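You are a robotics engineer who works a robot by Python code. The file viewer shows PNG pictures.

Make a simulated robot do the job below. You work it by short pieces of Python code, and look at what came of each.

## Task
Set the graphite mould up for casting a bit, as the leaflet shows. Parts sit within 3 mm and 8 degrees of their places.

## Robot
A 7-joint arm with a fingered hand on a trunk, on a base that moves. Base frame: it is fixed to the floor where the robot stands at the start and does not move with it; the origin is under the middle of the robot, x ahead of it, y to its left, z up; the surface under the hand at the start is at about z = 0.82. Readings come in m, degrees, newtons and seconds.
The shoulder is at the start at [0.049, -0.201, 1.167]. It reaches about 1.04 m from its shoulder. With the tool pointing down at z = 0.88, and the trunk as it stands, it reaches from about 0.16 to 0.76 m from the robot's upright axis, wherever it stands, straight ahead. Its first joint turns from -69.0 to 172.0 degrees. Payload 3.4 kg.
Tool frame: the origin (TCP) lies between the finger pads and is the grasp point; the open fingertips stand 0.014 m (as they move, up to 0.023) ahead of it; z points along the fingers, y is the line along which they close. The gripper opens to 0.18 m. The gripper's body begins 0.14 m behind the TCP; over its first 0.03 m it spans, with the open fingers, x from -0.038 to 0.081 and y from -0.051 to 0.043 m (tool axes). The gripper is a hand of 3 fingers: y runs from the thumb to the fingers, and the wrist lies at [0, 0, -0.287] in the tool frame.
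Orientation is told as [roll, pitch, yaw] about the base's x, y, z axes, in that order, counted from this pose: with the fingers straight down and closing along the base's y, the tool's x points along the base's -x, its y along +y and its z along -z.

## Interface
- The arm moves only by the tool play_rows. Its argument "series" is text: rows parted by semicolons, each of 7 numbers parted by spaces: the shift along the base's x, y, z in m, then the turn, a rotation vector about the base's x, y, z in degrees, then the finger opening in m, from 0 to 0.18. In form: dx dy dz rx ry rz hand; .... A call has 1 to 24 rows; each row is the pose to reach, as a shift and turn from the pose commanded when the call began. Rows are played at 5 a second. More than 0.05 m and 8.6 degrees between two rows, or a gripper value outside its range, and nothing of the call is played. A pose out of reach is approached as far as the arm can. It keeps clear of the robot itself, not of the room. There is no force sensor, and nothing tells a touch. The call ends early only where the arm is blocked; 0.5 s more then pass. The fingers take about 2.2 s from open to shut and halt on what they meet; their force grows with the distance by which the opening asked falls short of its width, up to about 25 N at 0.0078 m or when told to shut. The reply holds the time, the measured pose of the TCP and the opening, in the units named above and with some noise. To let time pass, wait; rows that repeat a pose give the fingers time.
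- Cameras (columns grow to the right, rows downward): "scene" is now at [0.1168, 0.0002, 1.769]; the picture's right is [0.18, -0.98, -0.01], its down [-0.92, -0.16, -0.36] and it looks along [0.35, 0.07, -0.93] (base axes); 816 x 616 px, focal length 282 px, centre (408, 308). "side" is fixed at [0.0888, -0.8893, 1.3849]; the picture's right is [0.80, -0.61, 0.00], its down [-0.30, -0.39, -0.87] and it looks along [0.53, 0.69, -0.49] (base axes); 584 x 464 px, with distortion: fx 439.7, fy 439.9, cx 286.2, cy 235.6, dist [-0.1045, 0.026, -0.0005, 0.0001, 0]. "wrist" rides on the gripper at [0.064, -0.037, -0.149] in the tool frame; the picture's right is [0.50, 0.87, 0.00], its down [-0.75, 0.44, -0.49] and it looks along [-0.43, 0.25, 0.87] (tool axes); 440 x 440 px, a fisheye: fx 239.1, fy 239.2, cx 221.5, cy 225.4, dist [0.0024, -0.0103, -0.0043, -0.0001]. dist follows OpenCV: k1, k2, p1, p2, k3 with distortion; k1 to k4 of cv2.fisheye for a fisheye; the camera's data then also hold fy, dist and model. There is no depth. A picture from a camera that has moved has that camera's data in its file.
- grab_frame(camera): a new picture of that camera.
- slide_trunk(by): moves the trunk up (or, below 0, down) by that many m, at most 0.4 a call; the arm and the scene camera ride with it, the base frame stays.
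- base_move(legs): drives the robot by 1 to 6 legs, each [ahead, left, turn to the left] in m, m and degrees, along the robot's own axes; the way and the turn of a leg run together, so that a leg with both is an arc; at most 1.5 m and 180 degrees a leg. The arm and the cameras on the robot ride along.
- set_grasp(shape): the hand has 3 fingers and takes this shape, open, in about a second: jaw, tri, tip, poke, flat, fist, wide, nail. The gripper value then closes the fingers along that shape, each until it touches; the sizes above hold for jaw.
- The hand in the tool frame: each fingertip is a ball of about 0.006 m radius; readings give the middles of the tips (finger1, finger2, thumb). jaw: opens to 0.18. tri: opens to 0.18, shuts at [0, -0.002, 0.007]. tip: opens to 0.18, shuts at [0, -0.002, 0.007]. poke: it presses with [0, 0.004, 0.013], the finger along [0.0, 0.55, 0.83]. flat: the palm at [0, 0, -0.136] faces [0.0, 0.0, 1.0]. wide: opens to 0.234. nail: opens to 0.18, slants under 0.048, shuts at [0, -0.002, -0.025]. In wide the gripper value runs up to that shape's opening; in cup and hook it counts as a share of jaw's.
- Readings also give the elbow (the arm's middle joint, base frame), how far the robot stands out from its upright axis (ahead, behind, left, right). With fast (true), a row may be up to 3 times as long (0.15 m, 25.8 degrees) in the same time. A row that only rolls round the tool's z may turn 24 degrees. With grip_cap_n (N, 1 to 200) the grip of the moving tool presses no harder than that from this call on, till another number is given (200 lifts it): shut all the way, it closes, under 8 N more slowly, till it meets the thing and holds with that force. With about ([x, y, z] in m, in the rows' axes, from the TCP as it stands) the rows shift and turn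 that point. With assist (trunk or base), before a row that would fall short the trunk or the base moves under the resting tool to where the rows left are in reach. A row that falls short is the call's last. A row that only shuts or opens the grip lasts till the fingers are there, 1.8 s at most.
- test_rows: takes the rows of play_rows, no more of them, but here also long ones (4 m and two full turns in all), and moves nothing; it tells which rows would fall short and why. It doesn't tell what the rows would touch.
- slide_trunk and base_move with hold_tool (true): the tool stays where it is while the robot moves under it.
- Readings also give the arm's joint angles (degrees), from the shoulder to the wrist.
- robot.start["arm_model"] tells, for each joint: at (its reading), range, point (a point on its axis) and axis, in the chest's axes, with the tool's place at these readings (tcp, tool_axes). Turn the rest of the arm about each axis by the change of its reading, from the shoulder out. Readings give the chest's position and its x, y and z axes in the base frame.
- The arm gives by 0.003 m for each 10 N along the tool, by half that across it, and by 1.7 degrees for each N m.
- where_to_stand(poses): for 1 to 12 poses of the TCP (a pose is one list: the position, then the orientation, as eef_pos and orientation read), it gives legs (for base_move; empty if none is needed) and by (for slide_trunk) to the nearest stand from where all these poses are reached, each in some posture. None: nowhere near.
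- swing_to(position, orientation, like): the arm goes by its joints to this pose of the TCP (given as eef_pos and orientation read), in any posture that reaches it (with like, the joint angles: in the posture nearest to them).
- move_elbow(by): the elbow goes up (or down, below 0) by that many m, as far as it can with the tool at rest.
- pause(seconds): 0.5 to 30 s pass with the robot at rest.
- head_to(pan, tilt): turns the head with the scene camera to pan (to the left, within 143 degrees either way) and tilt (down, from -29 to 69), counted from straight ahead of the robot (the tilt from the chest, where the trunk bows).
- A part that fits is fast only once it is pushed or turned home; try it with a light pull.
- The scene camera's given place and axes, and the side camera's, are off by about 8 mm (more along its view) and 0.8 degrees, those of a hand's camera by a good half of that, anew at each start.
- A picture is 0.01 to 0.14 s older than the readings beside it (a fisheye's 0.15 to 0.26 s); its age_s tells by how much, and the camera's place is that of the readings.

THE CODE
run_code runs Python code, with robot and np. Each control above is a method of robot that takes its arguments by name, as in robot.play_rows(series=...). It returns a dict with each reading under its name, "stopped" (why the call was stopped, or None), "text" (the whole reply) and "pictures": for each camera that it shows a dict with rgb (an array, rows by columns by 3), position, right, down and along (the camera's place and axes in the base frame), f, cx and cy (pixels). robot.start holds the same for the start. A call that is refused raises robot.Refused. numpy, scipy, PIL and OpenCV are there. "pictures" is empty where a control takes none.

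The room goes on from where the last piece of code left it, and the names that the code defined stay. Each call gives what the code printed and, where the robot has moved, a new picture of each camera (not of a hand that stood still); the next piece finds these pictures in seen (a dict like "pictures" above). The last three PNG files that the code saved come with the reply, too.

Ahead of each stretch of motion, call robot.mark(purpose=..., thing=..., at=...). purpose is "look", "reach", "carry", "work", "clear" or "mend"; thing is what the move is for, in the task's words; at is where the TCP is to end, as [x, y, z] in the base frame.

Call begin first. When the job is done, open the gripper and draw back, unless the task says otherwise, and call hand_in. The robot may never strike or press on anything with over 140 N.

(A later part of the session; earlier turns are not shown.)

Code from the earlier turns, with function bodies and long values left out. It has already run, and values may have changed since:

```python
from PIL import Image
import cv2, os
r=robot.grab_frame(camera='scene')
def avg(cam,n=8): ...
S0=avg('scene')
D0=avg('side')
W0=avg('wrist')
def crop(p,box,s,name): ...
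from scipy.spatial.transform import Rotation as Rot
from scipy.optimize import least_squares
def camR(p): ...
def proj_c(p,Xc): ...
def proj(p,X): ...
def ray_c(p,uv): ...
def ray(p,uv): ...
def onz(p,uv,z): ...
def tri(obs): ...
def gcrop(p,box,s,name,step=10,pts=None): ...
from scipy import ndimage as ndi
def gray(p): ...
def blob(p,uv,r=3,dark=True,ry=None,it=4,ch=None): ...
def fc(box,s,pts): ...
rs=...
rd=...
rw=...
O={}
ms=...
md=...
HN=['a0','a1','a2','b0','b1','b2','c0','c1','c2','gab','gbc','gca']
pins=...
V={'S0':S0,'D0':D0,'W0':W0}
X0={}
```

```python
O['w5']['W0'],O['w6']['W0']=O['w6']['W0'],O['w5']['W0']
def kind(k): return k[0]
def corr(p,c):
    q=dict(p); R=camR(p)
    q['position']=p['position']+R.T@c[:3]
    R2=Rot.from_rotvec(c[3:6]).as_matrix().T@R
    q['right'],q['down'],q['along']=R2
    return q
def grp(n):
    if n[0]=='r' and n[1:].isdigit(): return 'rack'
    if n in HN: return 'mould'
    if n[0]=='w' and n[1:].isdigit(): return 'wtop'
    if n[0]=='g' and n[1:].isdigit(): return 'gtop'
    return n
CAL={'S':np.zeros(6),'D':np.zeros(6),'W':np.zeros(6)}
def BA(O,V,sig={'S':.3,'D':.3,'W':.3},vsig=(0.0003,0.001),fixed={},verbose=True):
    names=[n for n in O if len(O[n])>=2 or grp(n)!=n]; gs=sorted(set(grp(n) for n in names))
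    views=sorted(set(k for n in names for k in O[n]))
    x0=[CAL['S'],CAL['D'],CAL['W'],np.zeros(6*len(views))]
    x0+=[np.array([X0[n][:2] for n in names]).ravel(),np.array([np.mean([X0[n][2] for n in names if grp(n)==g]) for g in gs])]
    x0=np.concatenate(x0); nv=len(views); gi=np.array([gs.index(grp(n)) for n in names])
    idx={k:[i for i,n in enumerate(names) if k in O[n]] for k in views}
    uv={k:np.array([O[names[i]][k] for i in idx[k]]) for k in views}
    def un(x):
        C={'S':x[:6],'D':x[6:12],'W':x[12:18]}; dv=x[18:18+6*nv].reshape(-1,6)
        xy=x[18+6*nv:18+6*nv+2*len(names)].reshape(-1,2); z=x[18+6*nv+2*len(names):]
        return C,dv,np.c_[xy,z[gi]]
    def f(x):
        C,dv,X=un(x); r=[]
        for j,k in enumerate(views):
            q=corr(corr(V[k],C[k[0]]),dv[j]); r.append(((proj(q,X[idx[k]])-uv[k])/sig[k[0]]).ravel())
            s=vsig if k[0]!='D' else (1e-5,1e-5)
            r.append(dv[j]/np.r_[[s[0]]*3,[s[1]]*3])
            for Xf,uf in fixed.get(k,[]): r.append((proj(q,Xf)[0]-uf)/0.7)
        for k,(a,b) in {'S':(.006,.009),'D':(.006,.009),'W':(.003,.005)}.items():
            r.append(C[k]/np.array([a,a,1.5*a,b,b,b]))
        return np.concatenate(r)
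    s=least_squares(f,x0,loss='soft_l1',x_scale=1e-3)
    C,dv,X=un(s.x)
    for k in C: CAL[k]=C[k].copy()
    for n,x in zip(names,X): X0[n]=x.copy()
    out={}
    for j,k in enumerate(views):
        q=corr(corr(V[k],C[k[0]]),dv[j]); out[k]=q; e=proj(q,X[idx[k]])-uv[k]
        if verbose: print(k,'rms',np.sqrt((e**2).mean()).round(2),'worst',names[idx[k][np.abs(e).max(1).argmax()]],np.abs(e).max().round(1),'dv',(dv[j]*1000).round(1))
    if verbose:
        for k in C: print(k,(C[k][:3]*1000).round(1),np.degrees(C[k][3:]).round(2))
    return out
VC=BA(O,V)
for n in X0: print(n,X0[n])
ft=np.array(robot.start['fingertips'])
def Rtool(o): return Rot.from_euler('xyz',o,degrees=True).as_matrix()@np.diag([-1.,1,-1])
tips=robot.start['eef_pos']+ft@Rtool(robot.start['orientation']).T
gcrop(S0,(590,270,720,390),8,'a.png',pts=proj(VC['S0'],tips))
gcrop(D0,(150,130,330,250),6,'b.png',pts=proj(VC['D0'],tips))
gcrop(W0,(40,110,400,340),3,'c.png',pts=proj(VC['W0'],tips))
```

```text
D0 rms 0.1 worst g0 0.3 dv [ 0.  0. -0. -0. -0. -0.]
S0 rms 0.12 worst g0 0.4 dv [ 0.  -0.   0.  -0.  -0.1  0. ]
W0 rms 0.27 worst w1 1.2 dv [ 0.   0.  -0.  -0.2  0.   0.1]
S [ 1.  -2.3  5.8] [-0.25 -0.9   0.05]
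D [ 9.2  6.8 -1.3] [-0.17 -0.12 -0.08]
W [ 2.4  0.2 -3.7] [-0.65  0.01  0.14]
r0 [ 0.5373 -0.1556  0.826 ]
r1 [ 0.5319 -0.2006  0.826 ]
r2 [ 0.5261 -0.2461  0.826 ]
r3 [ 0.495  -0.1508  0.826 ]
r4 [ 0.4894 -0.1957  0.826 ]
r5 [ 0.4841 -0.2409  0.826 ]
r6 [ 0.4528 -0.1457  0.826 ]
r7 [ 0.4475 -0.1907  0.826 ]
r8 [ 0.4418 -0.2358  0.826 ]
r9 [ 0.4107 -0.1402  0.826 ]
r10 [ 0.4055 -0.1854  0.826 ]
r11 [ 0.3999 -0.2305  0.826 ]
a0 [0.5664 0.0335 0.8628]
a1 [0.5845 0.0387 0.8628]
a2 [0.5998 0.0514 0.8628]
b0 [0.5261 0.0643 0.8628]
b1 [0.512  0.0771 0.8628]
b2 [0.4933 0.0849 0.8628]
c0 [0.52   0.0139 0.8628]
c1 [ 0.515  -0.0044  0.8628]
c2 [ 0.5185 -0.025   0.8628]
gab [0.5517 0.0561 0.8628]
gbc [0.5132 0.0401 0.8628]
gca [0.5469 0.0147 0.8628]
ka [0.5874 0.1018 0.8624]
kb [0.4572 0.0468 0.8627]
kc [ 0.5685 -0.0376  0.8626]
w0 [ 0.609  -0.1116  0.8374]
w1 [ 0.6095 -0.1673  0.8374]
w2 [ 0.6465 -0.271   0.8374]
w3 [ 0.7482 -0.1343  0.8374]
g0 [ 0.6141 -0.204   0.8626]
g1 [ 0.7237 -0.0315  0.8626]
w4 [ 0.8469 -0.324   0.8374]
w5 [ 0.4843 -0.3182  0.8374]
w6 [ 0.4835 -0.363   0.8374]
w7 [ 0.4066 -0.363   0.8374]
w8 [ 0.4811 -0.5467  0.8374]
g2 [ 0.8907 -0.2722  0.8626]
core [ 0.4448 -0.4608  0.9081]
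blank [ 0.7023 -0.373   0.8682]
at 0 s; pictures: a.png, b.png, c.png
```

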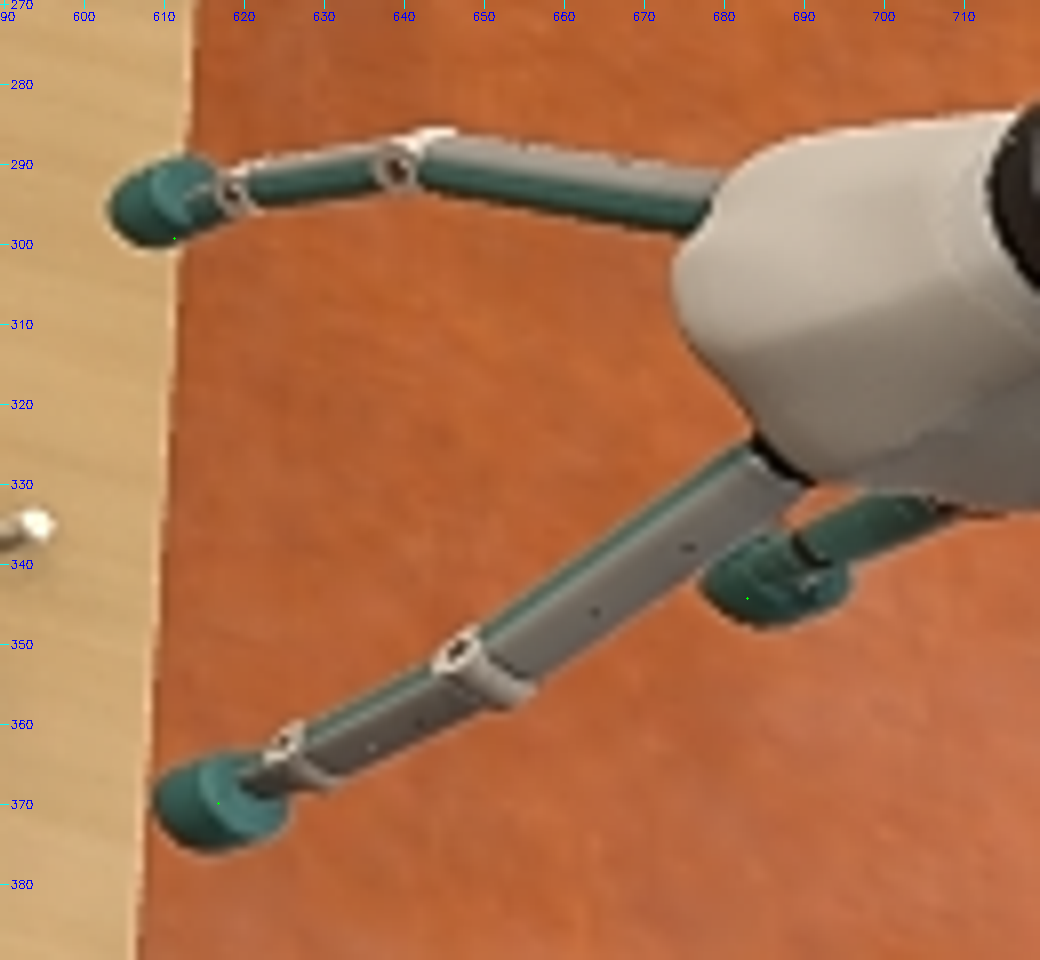

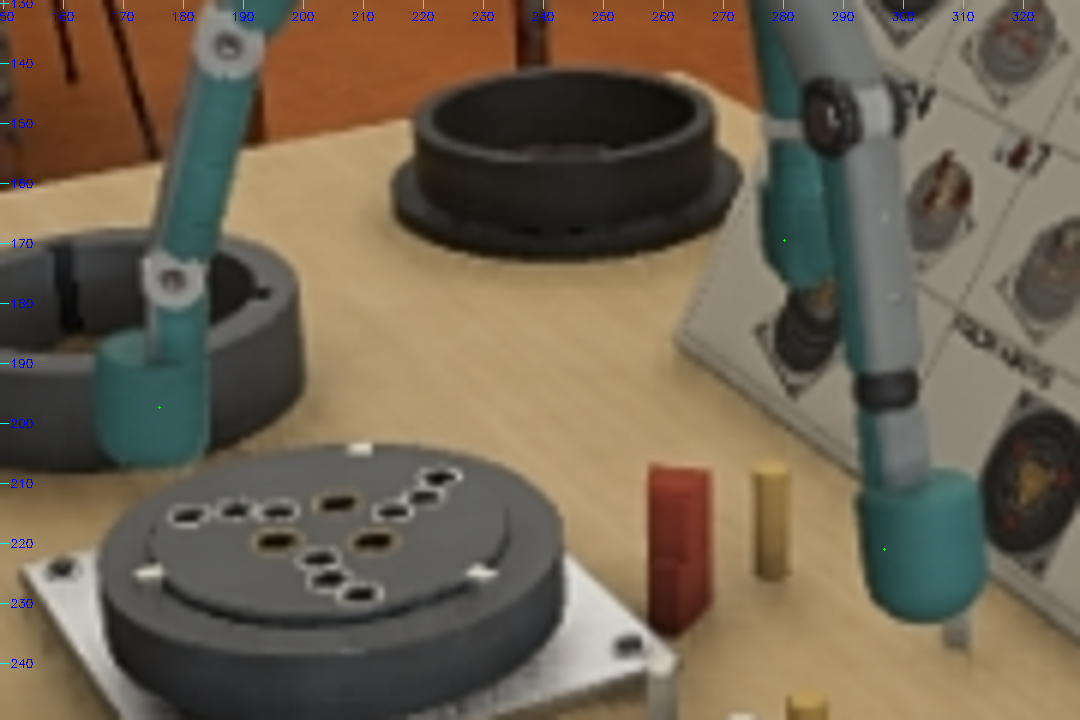

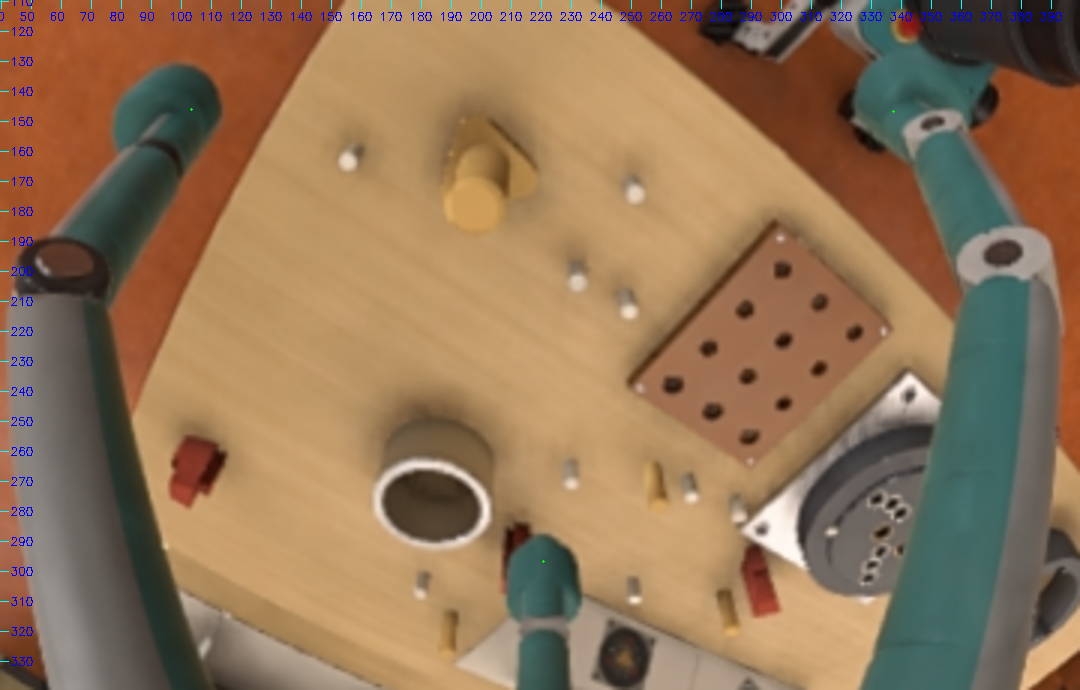

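```python
gcrop(S0,(300,165,400,310),8,'a.png')
gcrop(S0,(495,210,615,295),10,'b.png')
gcrop(D0,(125,130,285,220),8,'c.png')
```

```text
at 0 s; pictures: a.png, b.png, c.png
```

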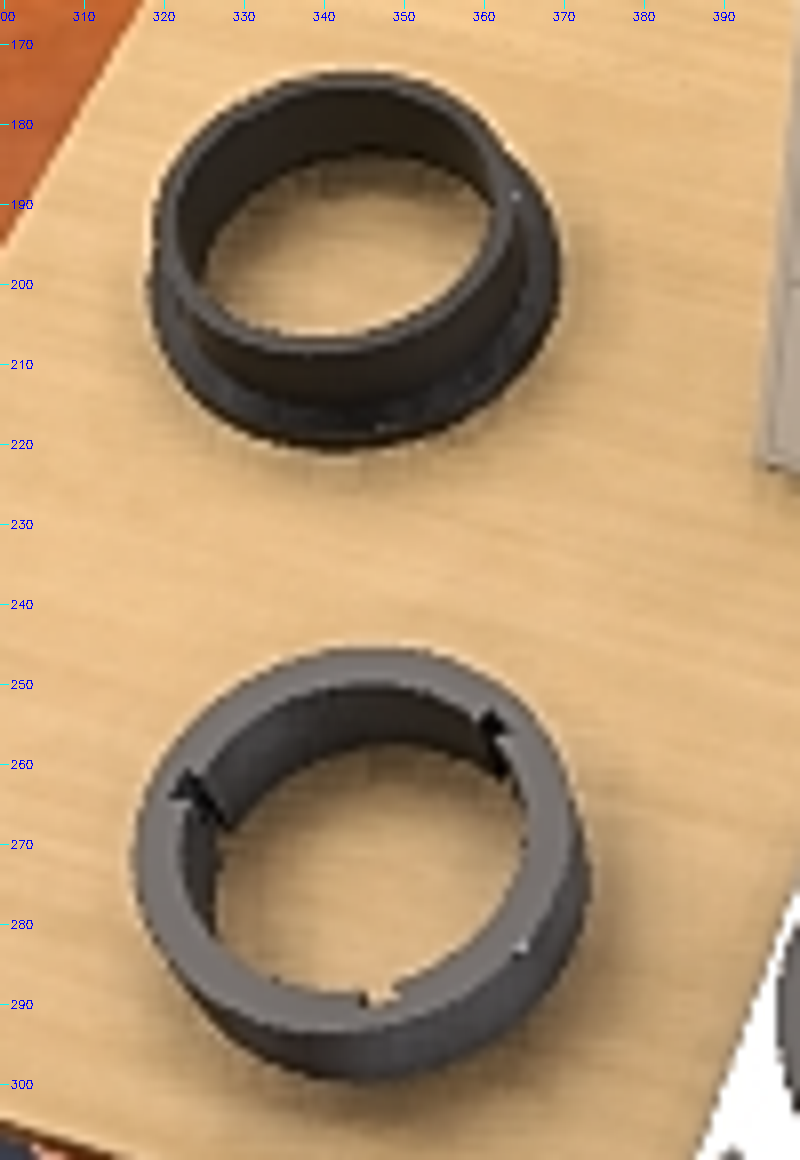

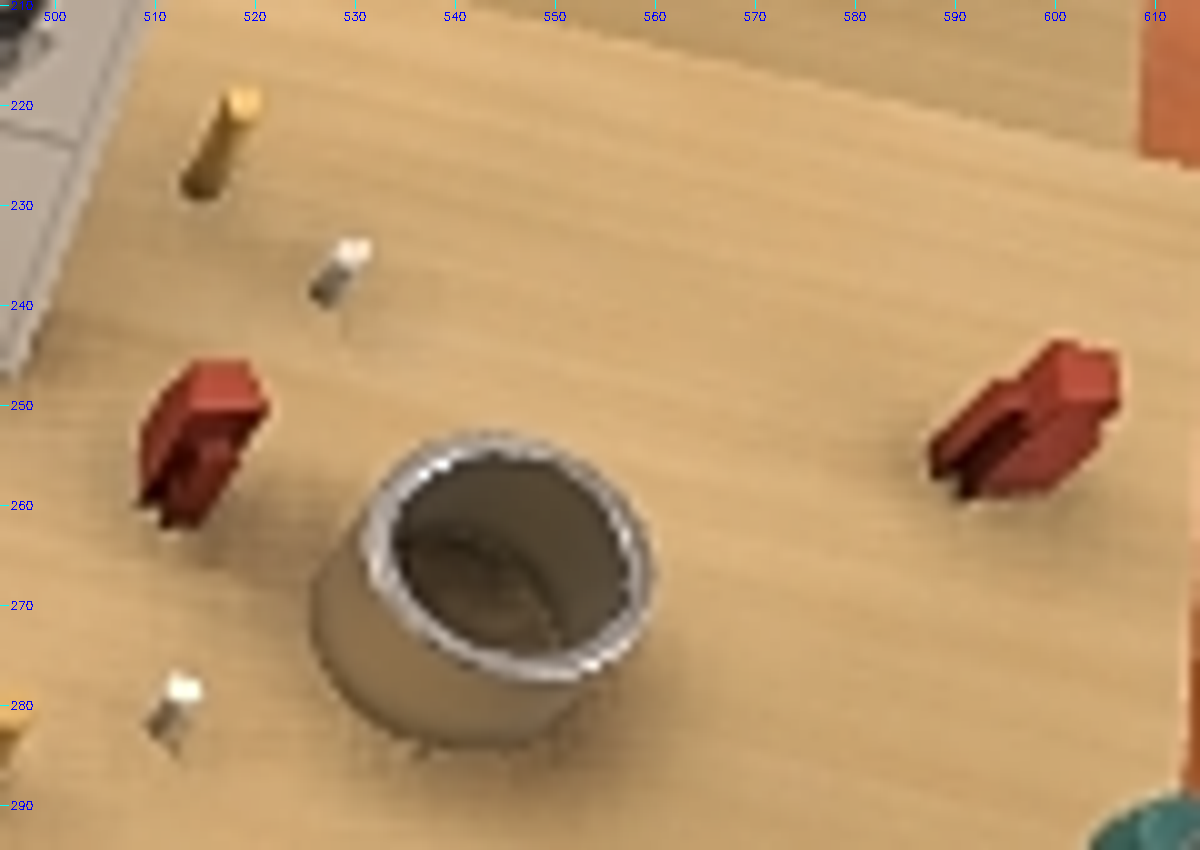

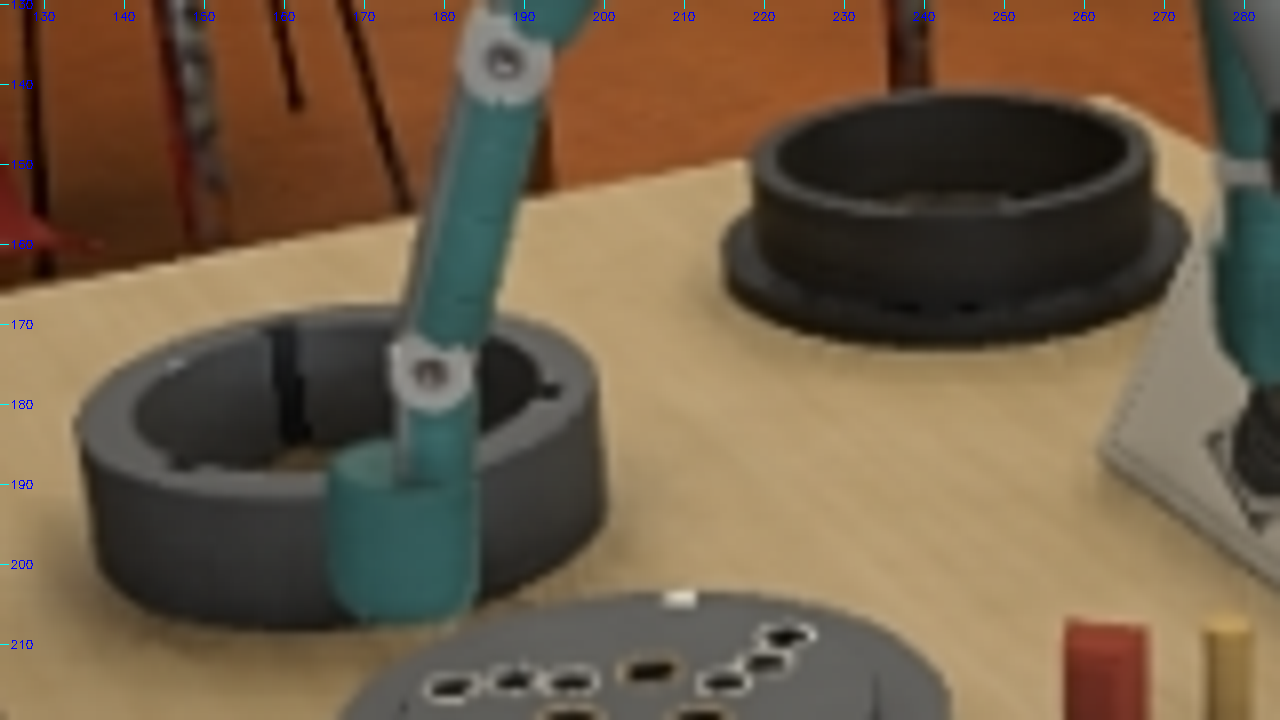

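```python
def circfit(P):
    A=np.c_[2*P[:,:2],np.ones(len(P))]; s=np.linalg.lstsq(A,(P[:,:2]**2).sum(1),rcond=None)[0]
    r=np.sqrt(s[2]+s[0]**2+s[1]**2); return s[:2],r,np.abs(np.linalg.norm(P[:,:2]-s[:2],axis=1)-r).max()
sS,sD=VC['S0'],VC['D0']
sl=[tri([(sS,a),(sD,b)]) for a,b in zip(fc((300,165),8,[(190,785),(493,722),(378,1000)]),fc((125,130),8,[(282,325),(547,390),(184,465)]))]
print(np.array(sl))
for z in (0.86,0.87):
  print('gauge out',circfit(onz(sS,fc((300,165),8,[(134,860),(370,647),(584,840),(350,1033),(200,722),(520,700),(520,965)]),z)))
  print('gauge in',circfit(onz(sS,fc((300,165),8,[(180,860),(370,685),(541,830),(330,993),(480,945),(240,735)]),z)))
  print('funnel top S',circfit(onz(sS,fc((300,165),8,[(160,220),(350,72),(515,200),(320,354),(210,120),(470,300)]),z)))
  print('funnel top D',circfit(onz(sD,fc((125,130),8,[(750,168),(950,90),(1155,155),(950,213),(820,105),(1100,197)]),z)))
print('funnel flange',circfit(onz(sS,fc((300,165),8,[(147,290),(340,452),(564,265),(500,390),(200,395)]),0.812)))
for n,a,b in [('redA',fc((380,235),9,[(638,213)])[0],fc((145,190),7,[(828,130)])[0]),('redB',fc((495,210),10,[(228,385)])[0],fc((230,210),5,[(586,124)])[0]),('redC',fc((495,210),10,[(1087,372)])[0],fc((230,210),5,[(1231,383)])[0])]:
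    print(n,tri([(sS,a),(sD,b)]))
print('blank',circfit(onz(sD,fc((230,210),5,[(559,262),(670,207),(793,277),(690,334)]),0.868)),circfit(onz(sD,fc((230,210),5,[(579,262),(670,218),(776,277),(690,320)]),0.868)))
lf=[tri([(sS,a),(sD,b)]) for a,b in zip(fc((390,135),9,[(120,33),(1242,260),(42,795)]),fc((255,95),7,[(331,37),(982,275),(50,640)]))]
print('leaflet',np.array(lf),onz(sS,fc((390,135),9,[(965,1015)]),0.812))
print('table',onz(sS,[(249,288),(606,396),(617,227),(321,162)],0.812))
print('table legs', onz(sS,[(327,337),(514,394)],0.0))
mc=np.mean([X0[n] for n in HN],0); print('mould c',mc)
for n in HN+['ka','kb','kc']:
    d=X0[n]-mc; print(n,round(np.hypot(*d[:2]),4),round(np.degrees(np.arctan2(d[1],d[0])),1))
poses=[[0.885,-0.27,0.86,0,0,0],[0.41,-0.36,0.845,0,0,0],[0.48,-0.545,0.845,0,0,0],[0.53,0.04,1.0,0,0,0],[0.82,-0.59,0.87,0,0,0],[0.55,0.3,0.86,0,0,0]]
print(robot.where_to_stand(poses=poses)['text'])
print(robot.where_to_stand(poses=poses+[[0.83,0.39,0.86,0,0,0]])['text'])
```

```text
[[0.5751 0.4183 0.8699]
 [0.6312 0.2899 0.8685]
 [0.4873 0.3057 0.8686]]
gauge out (array([0.5679, 0.3385]), np.float64(0.10093178915499794), np.float64(0.002423551431047083))
gauge in (array([0.5683, 0.338 ]), np.float64(0.0810148951430611), np.float64(0.001569268887846531))
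funnel top S (array([0.9197, 0.4455]), np.float64(0.09275042363264333), np.float64(0.001726640496562945))
funnel top D (array([0.9292, 0.4665]), np.float64(0.09592745381364538), np.float64(0.004454141425588018))
gauge out (array([0.563 , 0.3348]), np.float64(0.09981581122879642), np.float64(0.0023967548199659017))
gauge in (array([0.5633, 0.3342]), np.float64(0.08011913340703834), np.float64(0.0015519178683718327))
funnel top S (array([0.9109, 0.4406]), np.float64(0.09172490504938471), np.float64(0.001707549457978852))
funnel top D (array([0.9131, 0.4402]), np.float64(0.09408118889803996), np.float64(0.00436841492377768))
funnel flange (array([0.9185, 0.4461]), np.float64(0.11098375648581084), np.float64(0.0032914863809012512))
redA [ 0.6695 -0.0355  0.8778]
redB [ 0.7504 -0.2683  0.8774]
redC [ 0.8102 -0.5731  0.8753]
blank (array([ 0.7045, -0.3713]), np.float64(0.049956014223243826), np.float64(8.107535961881379e-05)) (array([ 0.7052, -0.3715]), np.float64(0.04109722776799125), np.float64(0.0009581570964111649))
leaflet [[ 0.9816  0.1918  1.0787]
 [ 0.9358 -0.2259  1.0758]
 [ 0.832   0.2092  0.8168]] [[ 0.7872 -0.2094  0.812 ]]
table [[ 0.451   0.6919  0.812 ]
 [ 0.2908 -0.5903  0.812 ]
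 [ 0.9623 -0.6725  0.812 ]
 [ 1.1077  0.6069  0.812 ]]
table legs [[ 0.4888  0.6415  0.    ]
 [ 0.3493 -0.5624  0.    ]]
mould c [0.5373 0.0371 0.8628]
a0 0.0293 -7.0
a1 0.0473 1.9
a2 0.0641 12.8
b0 0.0294 112.3
b1 0.0473 122.3
b2 0.065 132.6
c0 0.0289 -126.8
c1 0.0471 -118.2
c2 0.0649 -106.9
gab 0.0238 52.9
gbc 0.0242 172.9
gca 0.0244 -66.8
ka 0.0819 52.2
kb 0.0807 173.1
kc 0.081 -67.3
legs: [[0.225, 0.0, 0.0], [0.0, 0.0, 30.0]]
by: -0.1
legs: [[0.3, 0.15, 0.0]]
by: -0.1
at 0 s; pictures: scene, wrist, side
```

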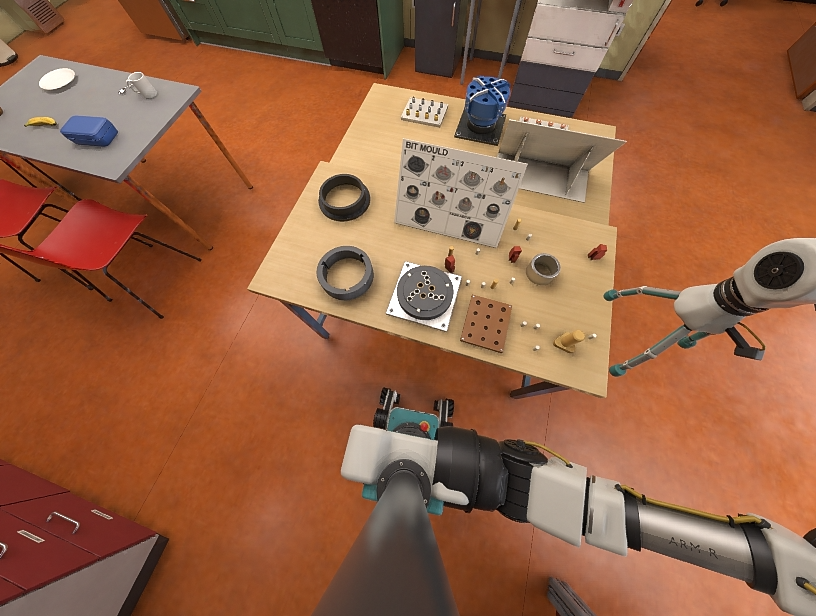

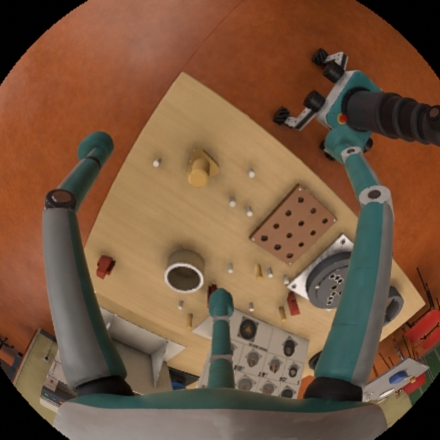

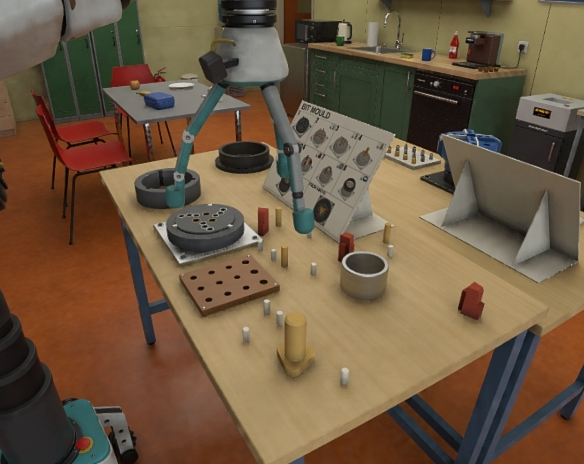

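```python
AM=robot.start['arm_model']; q0=np.array(AM['at']); QR=np.array(AM['range']); AP=np.array(AM['point']); AX=np.array(AM['axis']); AX/=np.linalg.norm(AX,axis=1,keepdims=True)
def fk(q):
    R=np.eye(3);t=np.zeros(3);pts=[];axs=[]
    for i in range(7):
        pts.append(R@AP[i]+t); axs.append(R@AX[i])
        Ri=Rot.from_rotvec(AX[i]*np.radians(q[i]-q0[i])).as_matrix()
        t=t+R@(AP[i]-Ri@AP[i]); R=R@Ri
    return R@np.array(AM['tcp'])+t, R@np.array(AM['tool_axes']).T, np.array(pts),np.array(axs)
def ik(p,R,qs,cp,cA):
    pc=cA@(np.array(p)-cp); Rc=cA@R; mid=QR.mean(1); half=(QR[:,1]-QR[:,0])/2
    def f(q):
        a,B,_,_=fk(q); return np.r_[(a-pc)*1000,np.degrees(Rot.from_matrix(B@Rc.T).as_rotvec())*5,(q-qs)*0.003,((q-mid)/half)**5*.5]
    s=least_squares(f,np.clip(qs,QR[:,0]+.1,QR[:,1]-.1),bounds=(QR[:,0],QR[:,1]))
    return s.x,np.linalg.norm(s.fun[:6])
cp0=np.array(robot.start['chest position']); cA0=np.array(robot.start['chest axes'])
T={'w7':[.405,-.363,.84],'w8':[.48,-.545,.84],'w3':[.745,-.134,.84],'g2':[.885,-.272,.86],'redC':[.81,-.573,.87],'mould':[.535,.037,.88],'mouldhi':[.535,.037,1.02],'gauge':[.563,.335,.86]}
for b in ([0.16,0,0],[0.19,0,-0.1]):
  print(b)
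  for n,p in T.items():
    for yaw in (-60,0,60):
        q,e=ik(p,Rtool([0,0,yaw]),q0,cp0+b,cA0); print('  ',n,yaw,q.round(0),round(e,1))
for uv in [(9,190),(8,205),(2,290),(20,320),(35,345),(50,380),(70,420)]:
    d=ray(sD,uv)[0]; c=sD['position']; t=-(c[:2]@d[:2])/(d[:2]@d[:2]); x=c+t*d; print(uv,x,np.hypot(*x[:2]))
gcrop(W0,(260,30,440,180),6,'a.png')
gcrop(D0,(0,0,200,464),2.5,'b.png',step=50)
gcrop(S0,(330,370,500,540),6,'c.png')
```

```text
[0.16, 0, 0]
   w7 -60 [ -5. 143. -38. 140. -71.  22. 172.] 0.0
   w7 0 [ 27. 117. -46. 139. -88.  57. 123.] 0.0
   w7 60 [ 27. 117. -46. 139. -89.  57.  63.] 0.0
   w8 -60 [ 12. 123. -48. 108. -61.  47. 140.] 0.0
   w8 0 [ 27. 116. -52. 107. -72.  58.  86.] 0.0
   w8 60 [ 30. 115. -53. 107. -74.  59.  26.] 0.0
   w3 -60 [-57. 147.  35.  86. -50.  55. 172.] 53.0
   w3 0 [-65. 147.  54.  86. -71.  67. 134.] 0.0
   w3 60 [-65. 147.  54.  86. -71.  67.  74.] 0.0
   g2 -60 [-66. 147.  44.  58. -56.  68. 162.] 20.5
   g2 0 [-66. 147.  44.  58. -56.  68. 102.] 20.5
   g2 60 [-66. 147.  44.  58. -56.  68.  42.] 20.5
   redC -60 [-61. 137.   9.  41. -26.  70. 122.] 0.0
   redC 0 [-61. 137.  11.  41. -28.  70.  63.] 0.0
   redC 60 [-61. 136.  12.  41. -29.  70.   3.] 0.0
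   mould -60 [-39. 147.  23. 124. -34.  30. 172.] 148.1
   mould 0 [-66. 147.  70. 120. -79.  67. 172.] 55.7
   mould 60 [-66. 147.  71. 121. -80.  67. 114.] 55.4
   mouldhi -60 [-19. 147.  25. 126. -25.  44. 172.] 138.4
   mouldhi 0 [-61. 147.  85. 116. -68.  82. 172.] 45.3
   mouldhi 60 [-61. 147.  86. 116. -68.  83. 112.] 45.3
   gauge -60 [-66. 147.  48. 116. -34.  19. 172.] 313.1
   gauge 0 [-66. 147.  68. 119. -77.  41. 169.] 283.7
   gauge 60 [-66. 147.  68. 119. -77.  41. 109.] 283.7
[0.19, 0, -0.1]
   w7 -60 [ 40. 134. -46. 143. -69.  61. 167.] 0.0
   w7 0 [ 56. 124. -52. 142. -74.  76. 114.] 0.0
   w7 60 [ 58. 123. -53. 142. -75.  77.  54.] 0.0
   w8 -60 [ 36. 127. -52. 111. -64.  66. 140.] 0.0
   w8 0 [ 45. 123. -54. 110. -69.  73.  83.] 0.0
   w8 60 [ 47. 122. -55. 110. -71.  74.  24.] 0.0
   w3 -60 [-41. 147.  30.  94. -43.  59. 172.] 51.2
   w3 0 [-54. 144.  53.  93. -65.  73. 135.] 0.0
   w3 60 [-54. 144.  54.  93. -66.  73.  76.] 0.0
   g2 -60 [-59. 147.  47.  57. -57.  80. 163.] 0.0
   g2 0 [-59. 147.  48.  57. -58.  80. 103.] 0.0
   g2 60 [-60. 147.  49.  57. -58.  81.  44.] 0.0
   redC -60 [-47. 132.  14.  48. -41.  78. 128.] 0.0
   redC 0 [-47. 132.  17.  47. -43.  79.  68.] 0.0
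   redC 60 [-48. 131.  18.  47. -44.  80.   9.] 0.0
   mould -60 [-20. 147.  22. 131. -26.  37. 172.] 141.9
   mould 0 [-60. 147.  79. 120. -68.  76. 172.] 48.7
   mould 60 [-66. 147.  86. 122. -73.  81. 118.] 45.9
   mouldhi -60 [ -4. 147.  27. 125. -18.  56. 172.] 135.6
   mouldhi 0 [-45. 147.  83. 114. -53.  84. 169.] 46.1
   mouldhi 60 [-45. 147.  83. 114. -53.  84. 109.] 46.1
   gauge -60 [-55. 147.  48. 121. -26.  21. 172.] 309.5
   gauge 0 [-66. 147.  78. 120. -73.  49. 172.] 267.1
   gauge 60 [-66. 147.  78. 120. -73.  49. 112.] 267.2
(9, 190) [ 0.1209 -0.0037  1.0666] 0.12099945551156457
(8, 205) [ 0.1115 -0.0022  1.0378] 0.11149137552681371
(2, 290) [0.0504 0.0024 0.8628] 0.05048940206117929
(20, 320) [0.0613 0.0022 0.779 ] 0.06132231712332667
(35, 345) [0.0707 0.0018 0.7024] 0.07075521409572848
(50, 380) [0.0726 0.0017 0.5894] 0.07266151816851953
(70, 420) [0.0802 0.0012 0.4378] 0.08019380178752197
at 0 s; pictures: a.png, b.png, c.png
```

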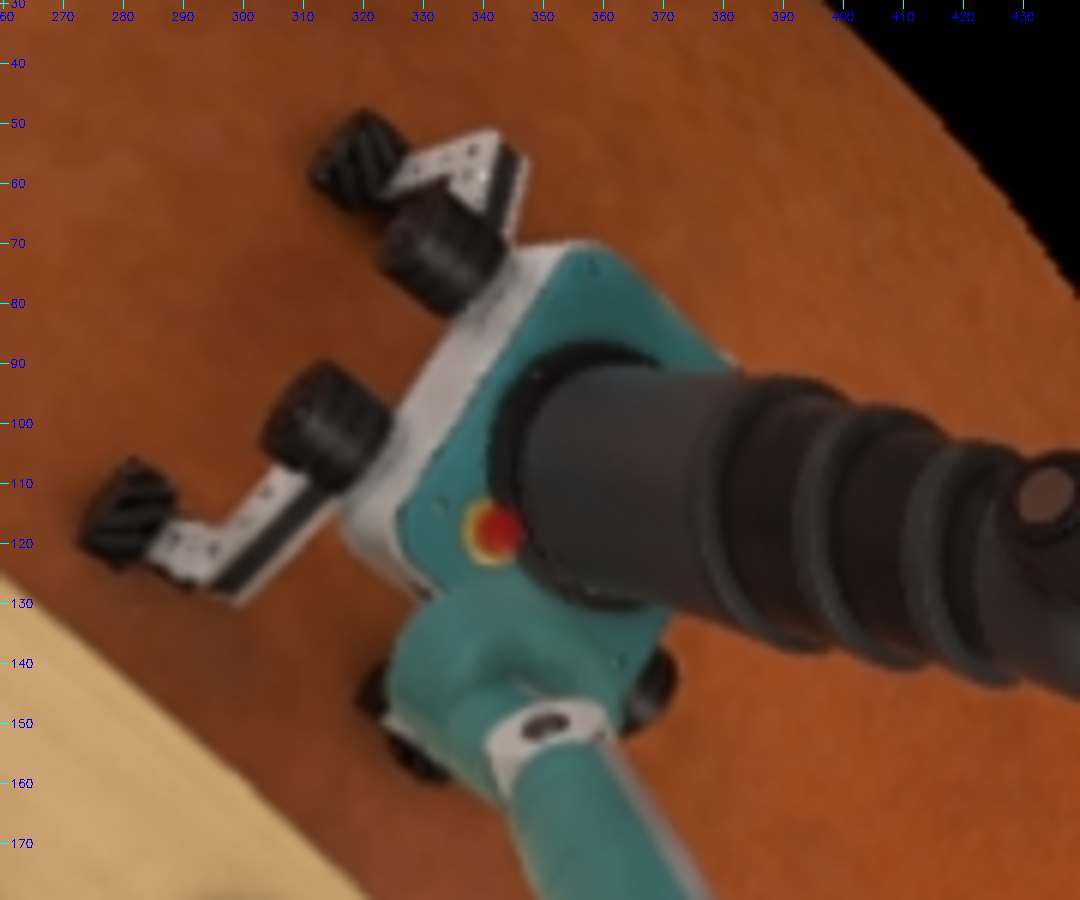

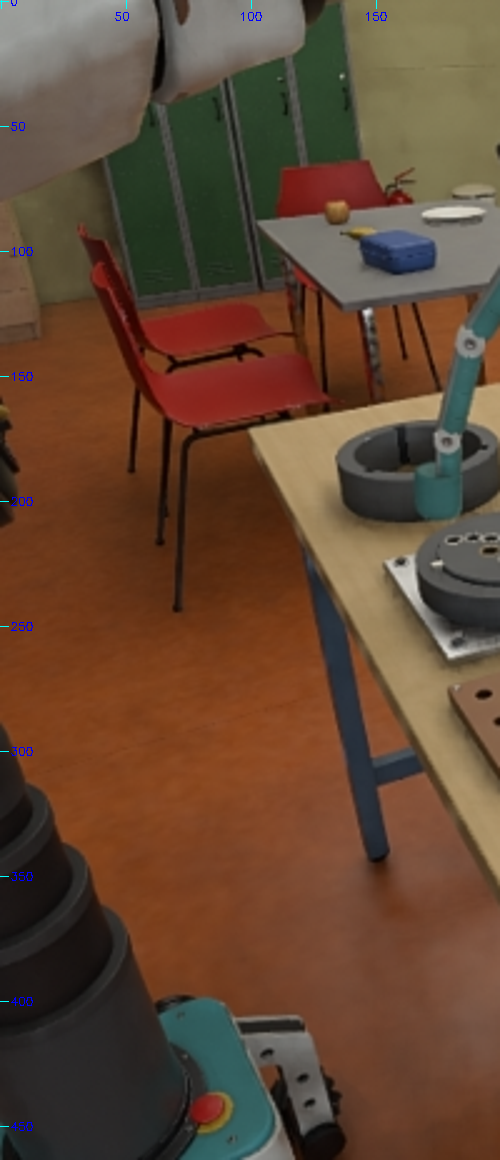

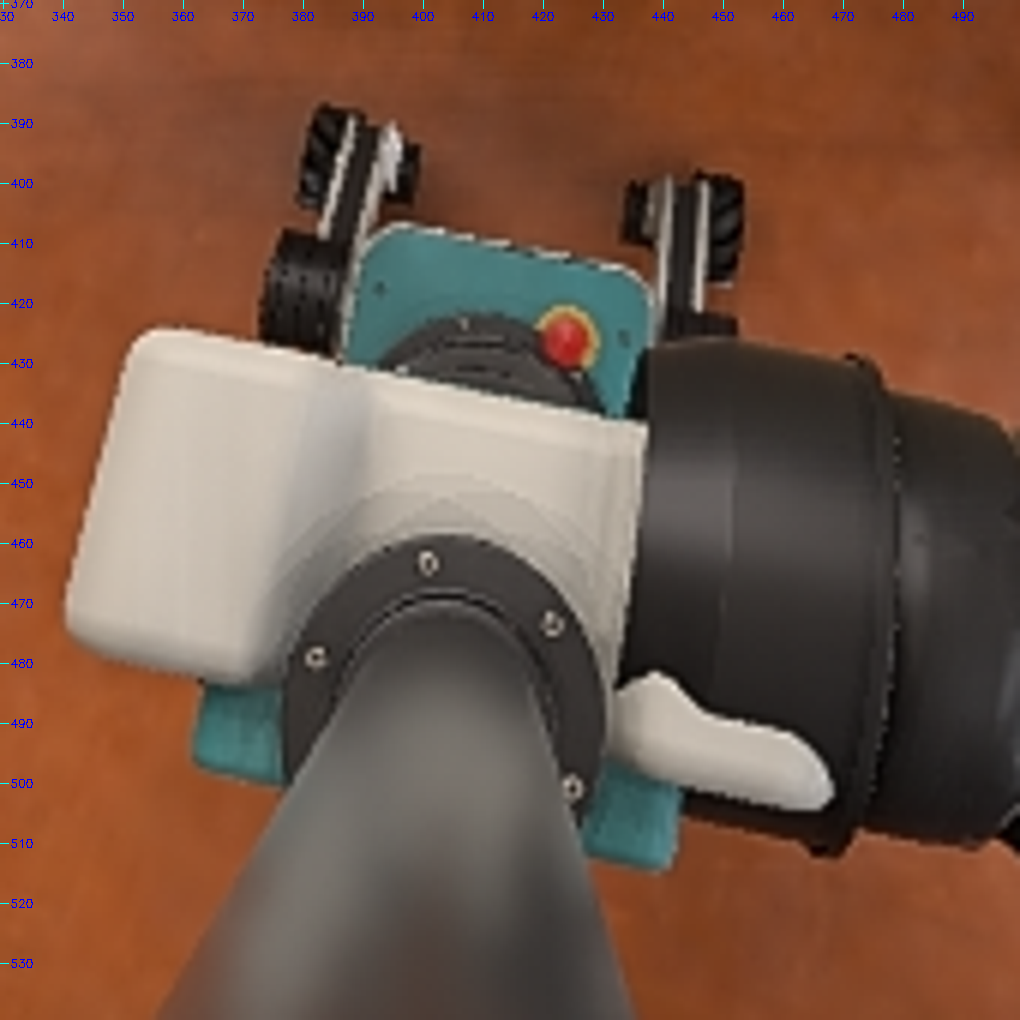

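```python
def rod(a,t):
    K=np.array([[0,-a[2],a[1]],[a[2],0,-a[0]],[-a[1],a[0],0]]); return np.eye(3)+np.sin(t)*K+(1-np.cos(t))*K@K
TCP0=np.array(AM['tcp']); TA0=np.array(AM['tool_axes']).T; u_,s_,v_=np.linalg.svd(TA0); TA0=u_@v_
def fk(q):
    R=np.eye(3);t=np.zeros(3);pts=np.zeros((7,3));axs=np.zeros((7,3))
    for i in range(7):
        pts[i]=R@AP[i]+t; axs[i]=R@AX[i]
        Ri=rod(AX[i],np.radians(q[i]-q0[i])); t=t+R@(AP[i]-Ri@AP[i]); R=R@Ri
    return R@TCP0+t,R@TA0,pts,axs
def ik(p,R,qs,cp,cA,m=0,n=60,free7=False):
    pc=cA@(np.array(p)-cp); Rc=cA@R; lo=QR[:,0]+m; hi=QR[:,1]-m
    if free7: lo=lo.copy();hi=hi.copy();lo[6]=-999;hi[6]=999
    q=np.clip(qs,lo,hi).astype(float)
    for it in range(n):
        a,B,P_,A_=fk(q); E=Rc@B.T
        e=np.r_[pc-a,0.3*Rot.from_matrix(E).as_rotvec()]
        if np.linalg.norm(e)<2e-4: break
        J=np.r_[np.cross(A_,a-P_).T,0.3*A_.T]; w=np.ones(7)
        for _ in range(3):
            Jw=J*w; d=np.degrees(w*(Jw.T@np.linalg.solve(Jw@Jw.T+1e-4*np.eye(6),e)))
            bad=((q<=lo+1e-6)&(d<0))|((q>=hi-1e-6)&(d>0))
            if not bad.any(): break
            w[bad]=0
        d*=min(1,15/max(np.abs(d).max(),1e-9)); q=np.clip(q+d,lo,hi)
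    return q,np.linalg.norm(e)
def chest(x,y,h,dz):
    Rz=Rot.from_euler('z',h,degrees=True).as_matrix(); return np.array([x,y,dz])+Rz@(cp0-[0,0.002,0]),cA0@Rz.T
T={'w7':[.405,-.363,.84],'w8':[.48,-.545,.84],'w3':[.745,-.134,.84],'g2':[.885,-.272,.86],'redC':[.81,-.573,.87],'mould':[.535,.037,.88],'mouldhi':[.535,.037,1.05],'gauge':[.563,.335,.86],'funnel':[.91,.44,.86]}
def margin(p,cp,cA):
    best=-1;q=q0
    for m in (0,5,10,15,20):
        q,e=ik(p,Rtool([0,0,30]),q,cp,cA,m,n=30,free7=True)
        if e>1e-3: break
        best=m
    return best
import time; t0=time.time()
res=[]
for y in (-0.1,0,0.1,0.2):
  for h in (20,35,50,65):
    for dz in (-0.1,-0.2):
      x=0.365+0.125*y-0.135
      cp,cA=chest(x,y,h,dz); ms=[margin(p,cp,cA) for p in T.values()]
      print(round(x,3),y,h,dz,ms)
print(list(T),time.time()-t0)
```

```text
0.217 -0.1 20 -0.1 [-1, 0, 15, 20, 20, -1, -1, -1, -1]
0.217 -0.1 20 -0.2 [-1, 5, 15, 20, 20, -1, -1, -1, -1]
0.217 -0.1 35 -0.1 [-1, -1, 20, 20, 20, 5, 5, -1, -1]
0.217 -0.1 35 -0.2 [-1, -1, 20, 20, 20, 5, 0, -1, -1]
0.217 -0.1 50 -0.1 [-1, -1, 20, 20, 10, 5, 15, -1, -1]
0.217 -0.1 50 -0.2 [-1, -1, 20, 20, 10, 15, 10, -1, -1]
0.217 -0.1 65 -0.1 [-1, -1, 15, 15, -1, 0, 15, 5, -1]
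0.217 -0.1 65 -0.2 [-1, -1, 15, 10, -1, 5, 10, 5, -1]
0.23 0 20 -0.1 [-1, 0, 20, 20, 20, 5, 5, -1, -1]
0.23 0 20 -0.2 [-1, 0, 20, 20, 20, 5, 0, -1, -1]
0.23 0 35 -0.1 [-1, -1, 20, 20, 20, 0, 15, -1, -1]
0.23 0 35 -0.2 [-1, -1, 20, 20, 20, 10, 10, -1, -1]
0.23 0 50 -0.1 [-1, -1, 15, 20, 10, -1, 10, -1, -1]
0.23 0 50 -0.2 [-1, -1, 20, 20, 10, 0, 10, -1, -1]
0.23 0 65 -0.1 [-1, -1, 0, 5, 0, -1, 5, 15, 5]
0.23 0 65 -0.2 [-1, -1, 5, 5, 0, -1, 5, 15, 5]
0.242 0.1 20 -0.1 [-1, 0, 20, 20, 20, 0, 15, -1, -1]
0.242 0.1 20 -0.2 [-1, 0, 20, 20, 20, 5, 10, -1, -1]
0.242 0.1 35 -0.1 [-1, -1, 20, 20, 20, -1, 10, -1, -1]
0.242 0.1 35 -0.2 [-1, -1, 20, 20, 20, 0, 10, -1, -1]
0.242 0.1 50 -0.1 [-1, -1, 10, 15, 15, -1, 5, 5, 0]
0.242 0.1 50 -0.2 [-1, -1, 10, 15, 15, -1, 5, 10, 0]
0.242 0.1 65 -0.1 [-1, -1, -1, 0, 10, -1, 0, 10, 20]
0.242 0.1 65 -0.2 [-1, -1, -1, 0, -1, -1, -1, 15, 20]
0.255 0.2 20 -0.1 [-1, 5, 20, 20, -1, -1, 10, -1, -1]
0.255 0.2 20 -0.2 [-1, 5, 20, 20, -1, 0, 10, -1, -1]
0.255 0.2 35 -0.1 [-1, -1, 20, 20, -1, -1, 5, 5, -1]
0.255 0.2 35 -0.2 [-1, -1, 15, 20, -1, -1, 5, 5, -1]
0.255 0.2 50 -0.1 [-1, -1, 0, 15, -1, -1, 0, 5, 15]
0.255 0.2 50 -0.2 [-1, -1, 0, 10, -1, -1, -1, 10, 15]
0.255 0.2 65 -0.1 [-1, -1, -1, 0, -1, -1, -1, -1, 20]
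0.255 0.2 65 -0.2 [-1, -1, -1, 0, -1, -1, -1, 5, 20]
['w7', 'w8', 'w3', 'g2', 'redC', 'mould', 'mouldhi', 'gauge', 'funnel'] 4.041989803314209
at 0 s; pictures: none, as the robot has not moved
```

```python
T.update({'w4':[.842,-.324,.84],'core':[.445,-.46,.9],'w7hi':[.405,-.363,.92],'g2hi':[.87,-.272,.93],'mouldmid':[.535,.037,.96],'redA':[.668,-.036,.87]})
def margin(p,cp,cA):
    best=-1;q=q0
    for m in (0,3,6,10,15):
        q,e=ik(p,Rtool([0,0,30]),q,cp,cA,m,n=30,free7=True)
        if e>1e-3: break
        best=m
    return best
def search(keys,xs,ys,hs,dzs,top=12):
    res=[]
    for x in xs:
      for y in ys:
        if x>0.365+0.125*y-0.12: continue
        for h in hs:
          for dz in dzs:
            cp,cA=chest(x,y,h,dz); ms=[]
            for k in keys:
                ms.append(margin(T[k],cp,cA))
                if ms[-1]<0: break
            if min(ms)>=0: res.append((min(ms),sum(ms),x,y,h,dz,ms))
    res.sort(reverse=True); print(keys)
    for r in res[:top]: print(r)
t0=time.time()
search(['w7','g2','mould','mouldmid','w4','w8','core','g2hi'],(0.06,0.09,0.12,0.15,0.18),(-0.1,-0.05,0,0.05,0.1,0.15),(10,20,30,40),(-0.05,-0.12,-0.2))
search(['gauge','redC','mould','mouldhi','redA'],(0.1,0.14,0.18,0.22),(-0.1,-0.05,0,0.05,0.1,0.15,0.2),(30,40,50,60,70),(-0.05,-0.12,-0.2))
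search(['funnel','mouldmid','mouldhi'],(0.14,0.18,0.22),(0,0.1,0.2,0.3,0.4),(30,45,60,75),(-0.05,-0.12,-0.2))
print(time.time()-t0)
```

```text
['w7', 'g2', 'mould', 'mouldmid', 'w4', 'w8', 'core', 'g2hi']
(10, 115, 0.18, 0.1, 10, -0.12, [10, 15, 15, 15, 15, 15, 15, 15])
(10, 115, 0.15, 0.15, 10, -0.12, [15, 10, 15, 15, 15, 15, 15, 15])
(10, 115, 0.15, 0.1, 10, -0.12, [15, 10, 15, 15, 15, 15, 15, 15])
(10, 110, 0.18, 0.15, 10, -0.12, [10, 15, 10, 15, 15, 15, 15, 15])
(10, 110, 0.18, 0.15, 10, -0.2, [10, 15, 15, 15, 15, 15, 10, 15])
(10, 110, 0.15, 0.1, 10, -0.05, [15, 10, 10, 15, 15, 15, 15, 15])
(10, 110, 0.09, 0.15, 20, -0.12, [10, 10, 15, 15, 15, 15, 15, 15])
(10, 110, 0.09, 0.05, 20, -0.05, [10, 10, 15, 15, 15, 15, 15, 15])
(10, 105, 0.15, 0.15, 10, -0.05, [10, 10, 10, 15, 15, 15, 15, 15])
(10, 105, 0.15, 0.15, 10, -0.2, [10, 10, 15, 15, 15, 15, 15, 10])
(10, 105, 0.09, 0.1, 20, -0.12, [10, 10, 15, 15, 15, 15, 10, 15])
(10, 105, 0.09, 0.05, 20, -0.12, [10, 10, 15, 15, 15, 15, 10, 15])
['gauge', 'redC', 'mould', 'mouldhi', 'redA']
(10, 65, 0.1, -0.05, 60, -0.12, [10, 15, 10, 15, 15])
(10, 65, 0.1, -0.05, 60, -0.2, [10, 15, 15, 10, 15])
(10, 55, 0.14, -0.05, 60, -0.2, [10, 10, 10, 10, 15])
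(6, 66, 0.1, 0, 60, -0.12, [15, 15, 6, 15, 15])
(6, 66, 0.1, -0.1, 60, -0.12, [6, 15, 15, 15, 15])
(6, 61, 0.14, 0, 60, -0.2, [15, 15, 6, 10, 15])
(6, 61, 0.1, 0, 50, -0.12, [6, 15, 10, 15, 15])
(6, 61, 0.1, 0, 50, -0.2, [6, 15, 15, 10, 15])
(6, 61, 0.1, -0.05, 70, -0.12, [15, 10, 6, 15, 15])
(6, 61, 0.1, -0.05, 60, -0.05, [10, 15, 6, 15, 15])
(6, 61, 0.1, -0.1, 70, -0.12, [15, 6, 10, 15, 15])
(6, 61, 0.1, -0.1, 70, -0.2, [15, 6, 15, 10, 15])
['funnel', 'mouldmid', 'mouldhi']
(6, 22, 0.14, 0.4, 30, -0.12, [6, 10, 6])
(6, 22, 0.14, 0, 75, -0.12, [10, 6, 6])
(6, 18, 0.18, 0.4, 30, -0.05, [6, 6, 6])
(6, 18, 0.14, 0.1, 60, -0.12, [6, 6, 6])
(3, 24, 0.22, 0, 75, -0.2, [15, 6, 3])
(3, 23, 0.14, 0.4, 30, -0.05, [3, 10, 10])
(3, 19, 0.18, 0.4, 30, -0.12, [10, 6, 3])
(3, 19, 0.14, 0.2, 45, -0.12, [3, 10, 6])
(3, 16, 0.22, 0.4, 30, -0.05, [10, 3, 3])
(3, 16, 0.14, 0.3, 45, -0.05, [10, 3, 3])
(3, 15, 0.18, 0.2, 45, -0.12, [6, 3, 6])
(3, 15, 0.14, 0.4, 30, -0.2, [6, 6, 3])
37.30394458770752
at 0 s; pictures: none, as the robot has not moved
```

```python
cp,cA=chest(0.15,0.1,12,-0.12)
for k in ['w7','g2','mould','mouldmid','w4','w8','core','w3']:
    q,e=ik(T[k],Rtool([0,0,55]),q0,cp,cA,6); print(k,q.round(0),round(e,4))
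ST=robot.start
def show(r):
    print('t',r['t'],'pos',r['eef_pos'],'ori',r['orientation'],'w',r['width'],'q',r['joint angles'],'base',r['robot x, y, heading'],'stopped',r['stopped'])
robot.mark(purpose='reach',thing='white pin',at=[0.61,-0.268,1.155])
ST=robot.base_move(legs=[[0.16,0.083,12]]); print(ST['text'])
S1=avg('scene',4); W1=avg('wrist',4); D1=avg('side',4); R1=ST
print({k:v for k,v in W1.items() if k not in('rgb','f32')})
```

```text
w7 [ 80. 138. -72. 127. -77.  89.  38.] 0.0
g2 [-49. 133.  26.  50. -48.  81.  33.] 0.0001
mould [-21. 141.  35. 127. -54.  63. 102.] 0.0
mouldmid [-13. 141.  36. 122. -45.  72.  96.] 0.0
w4 [-42. 125.  22.  59. -54.  78.  33.] 0.0
w8 [ 73. 125. -73.  90. -77.  88.  14.] 0.0
core [ 78. 131. -65. 106. -76.  98.  25.] 0.0
w3 [-31. 129.  23.  93. -59.  70.  65.] 0.0
t: 2.2
eef_pos: [0.6096, -0.2687, 1.1552]
orientation: [0.1, 0.2, 12.1]
width: 0.1799
shape: jaw
fingertips: [[0.0831, 0.0486, 0.0072], [-0.0825, 0.0483, 0.0074], [0.0007, -0.0959, 0.007]]
joint angles: [19.1, 119.7, 1.9, 97.9, -58.6, 101.3, 97.8]
elbow: [0.292, -0.4157, 1.3609]
trunk travel left (down, up): [-0.275, 0.267]
robot x, y, heading: [0.1476, 0.0964, 12.1]
stands out: [0.465, 0.288, 0.255, 0.617]
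chest position: [0.182, 0.0977, 1.1684]
chest axes: [[0.9733, 0.2077, -0.0977], [-0.2082, 0.9781, 0.0058], [0.0967, 0.0147, 0.9952]]
head pan, tilt: [10.2, 68.8]
{'position': array([ 0.5562, -0.3191,  1.3029]), 'right': array([-0.6706,  0.7419,  0.0014]), 'down': array([0.6466, 0.5835, 0.4912]), 'along': array([ 0.3636,  0.3304, -0.871 ]), 'f': 239.1, 'cx': 221.5, 'cy': 225.4, 'fy': 239.2, 'dist': array([ 0.0024, -0.0103, -0.0043, -0.0001]), 'model': 'fisheye', 'age_s': 0.253}
at 2 s; pictures: scene, wrist, side
```

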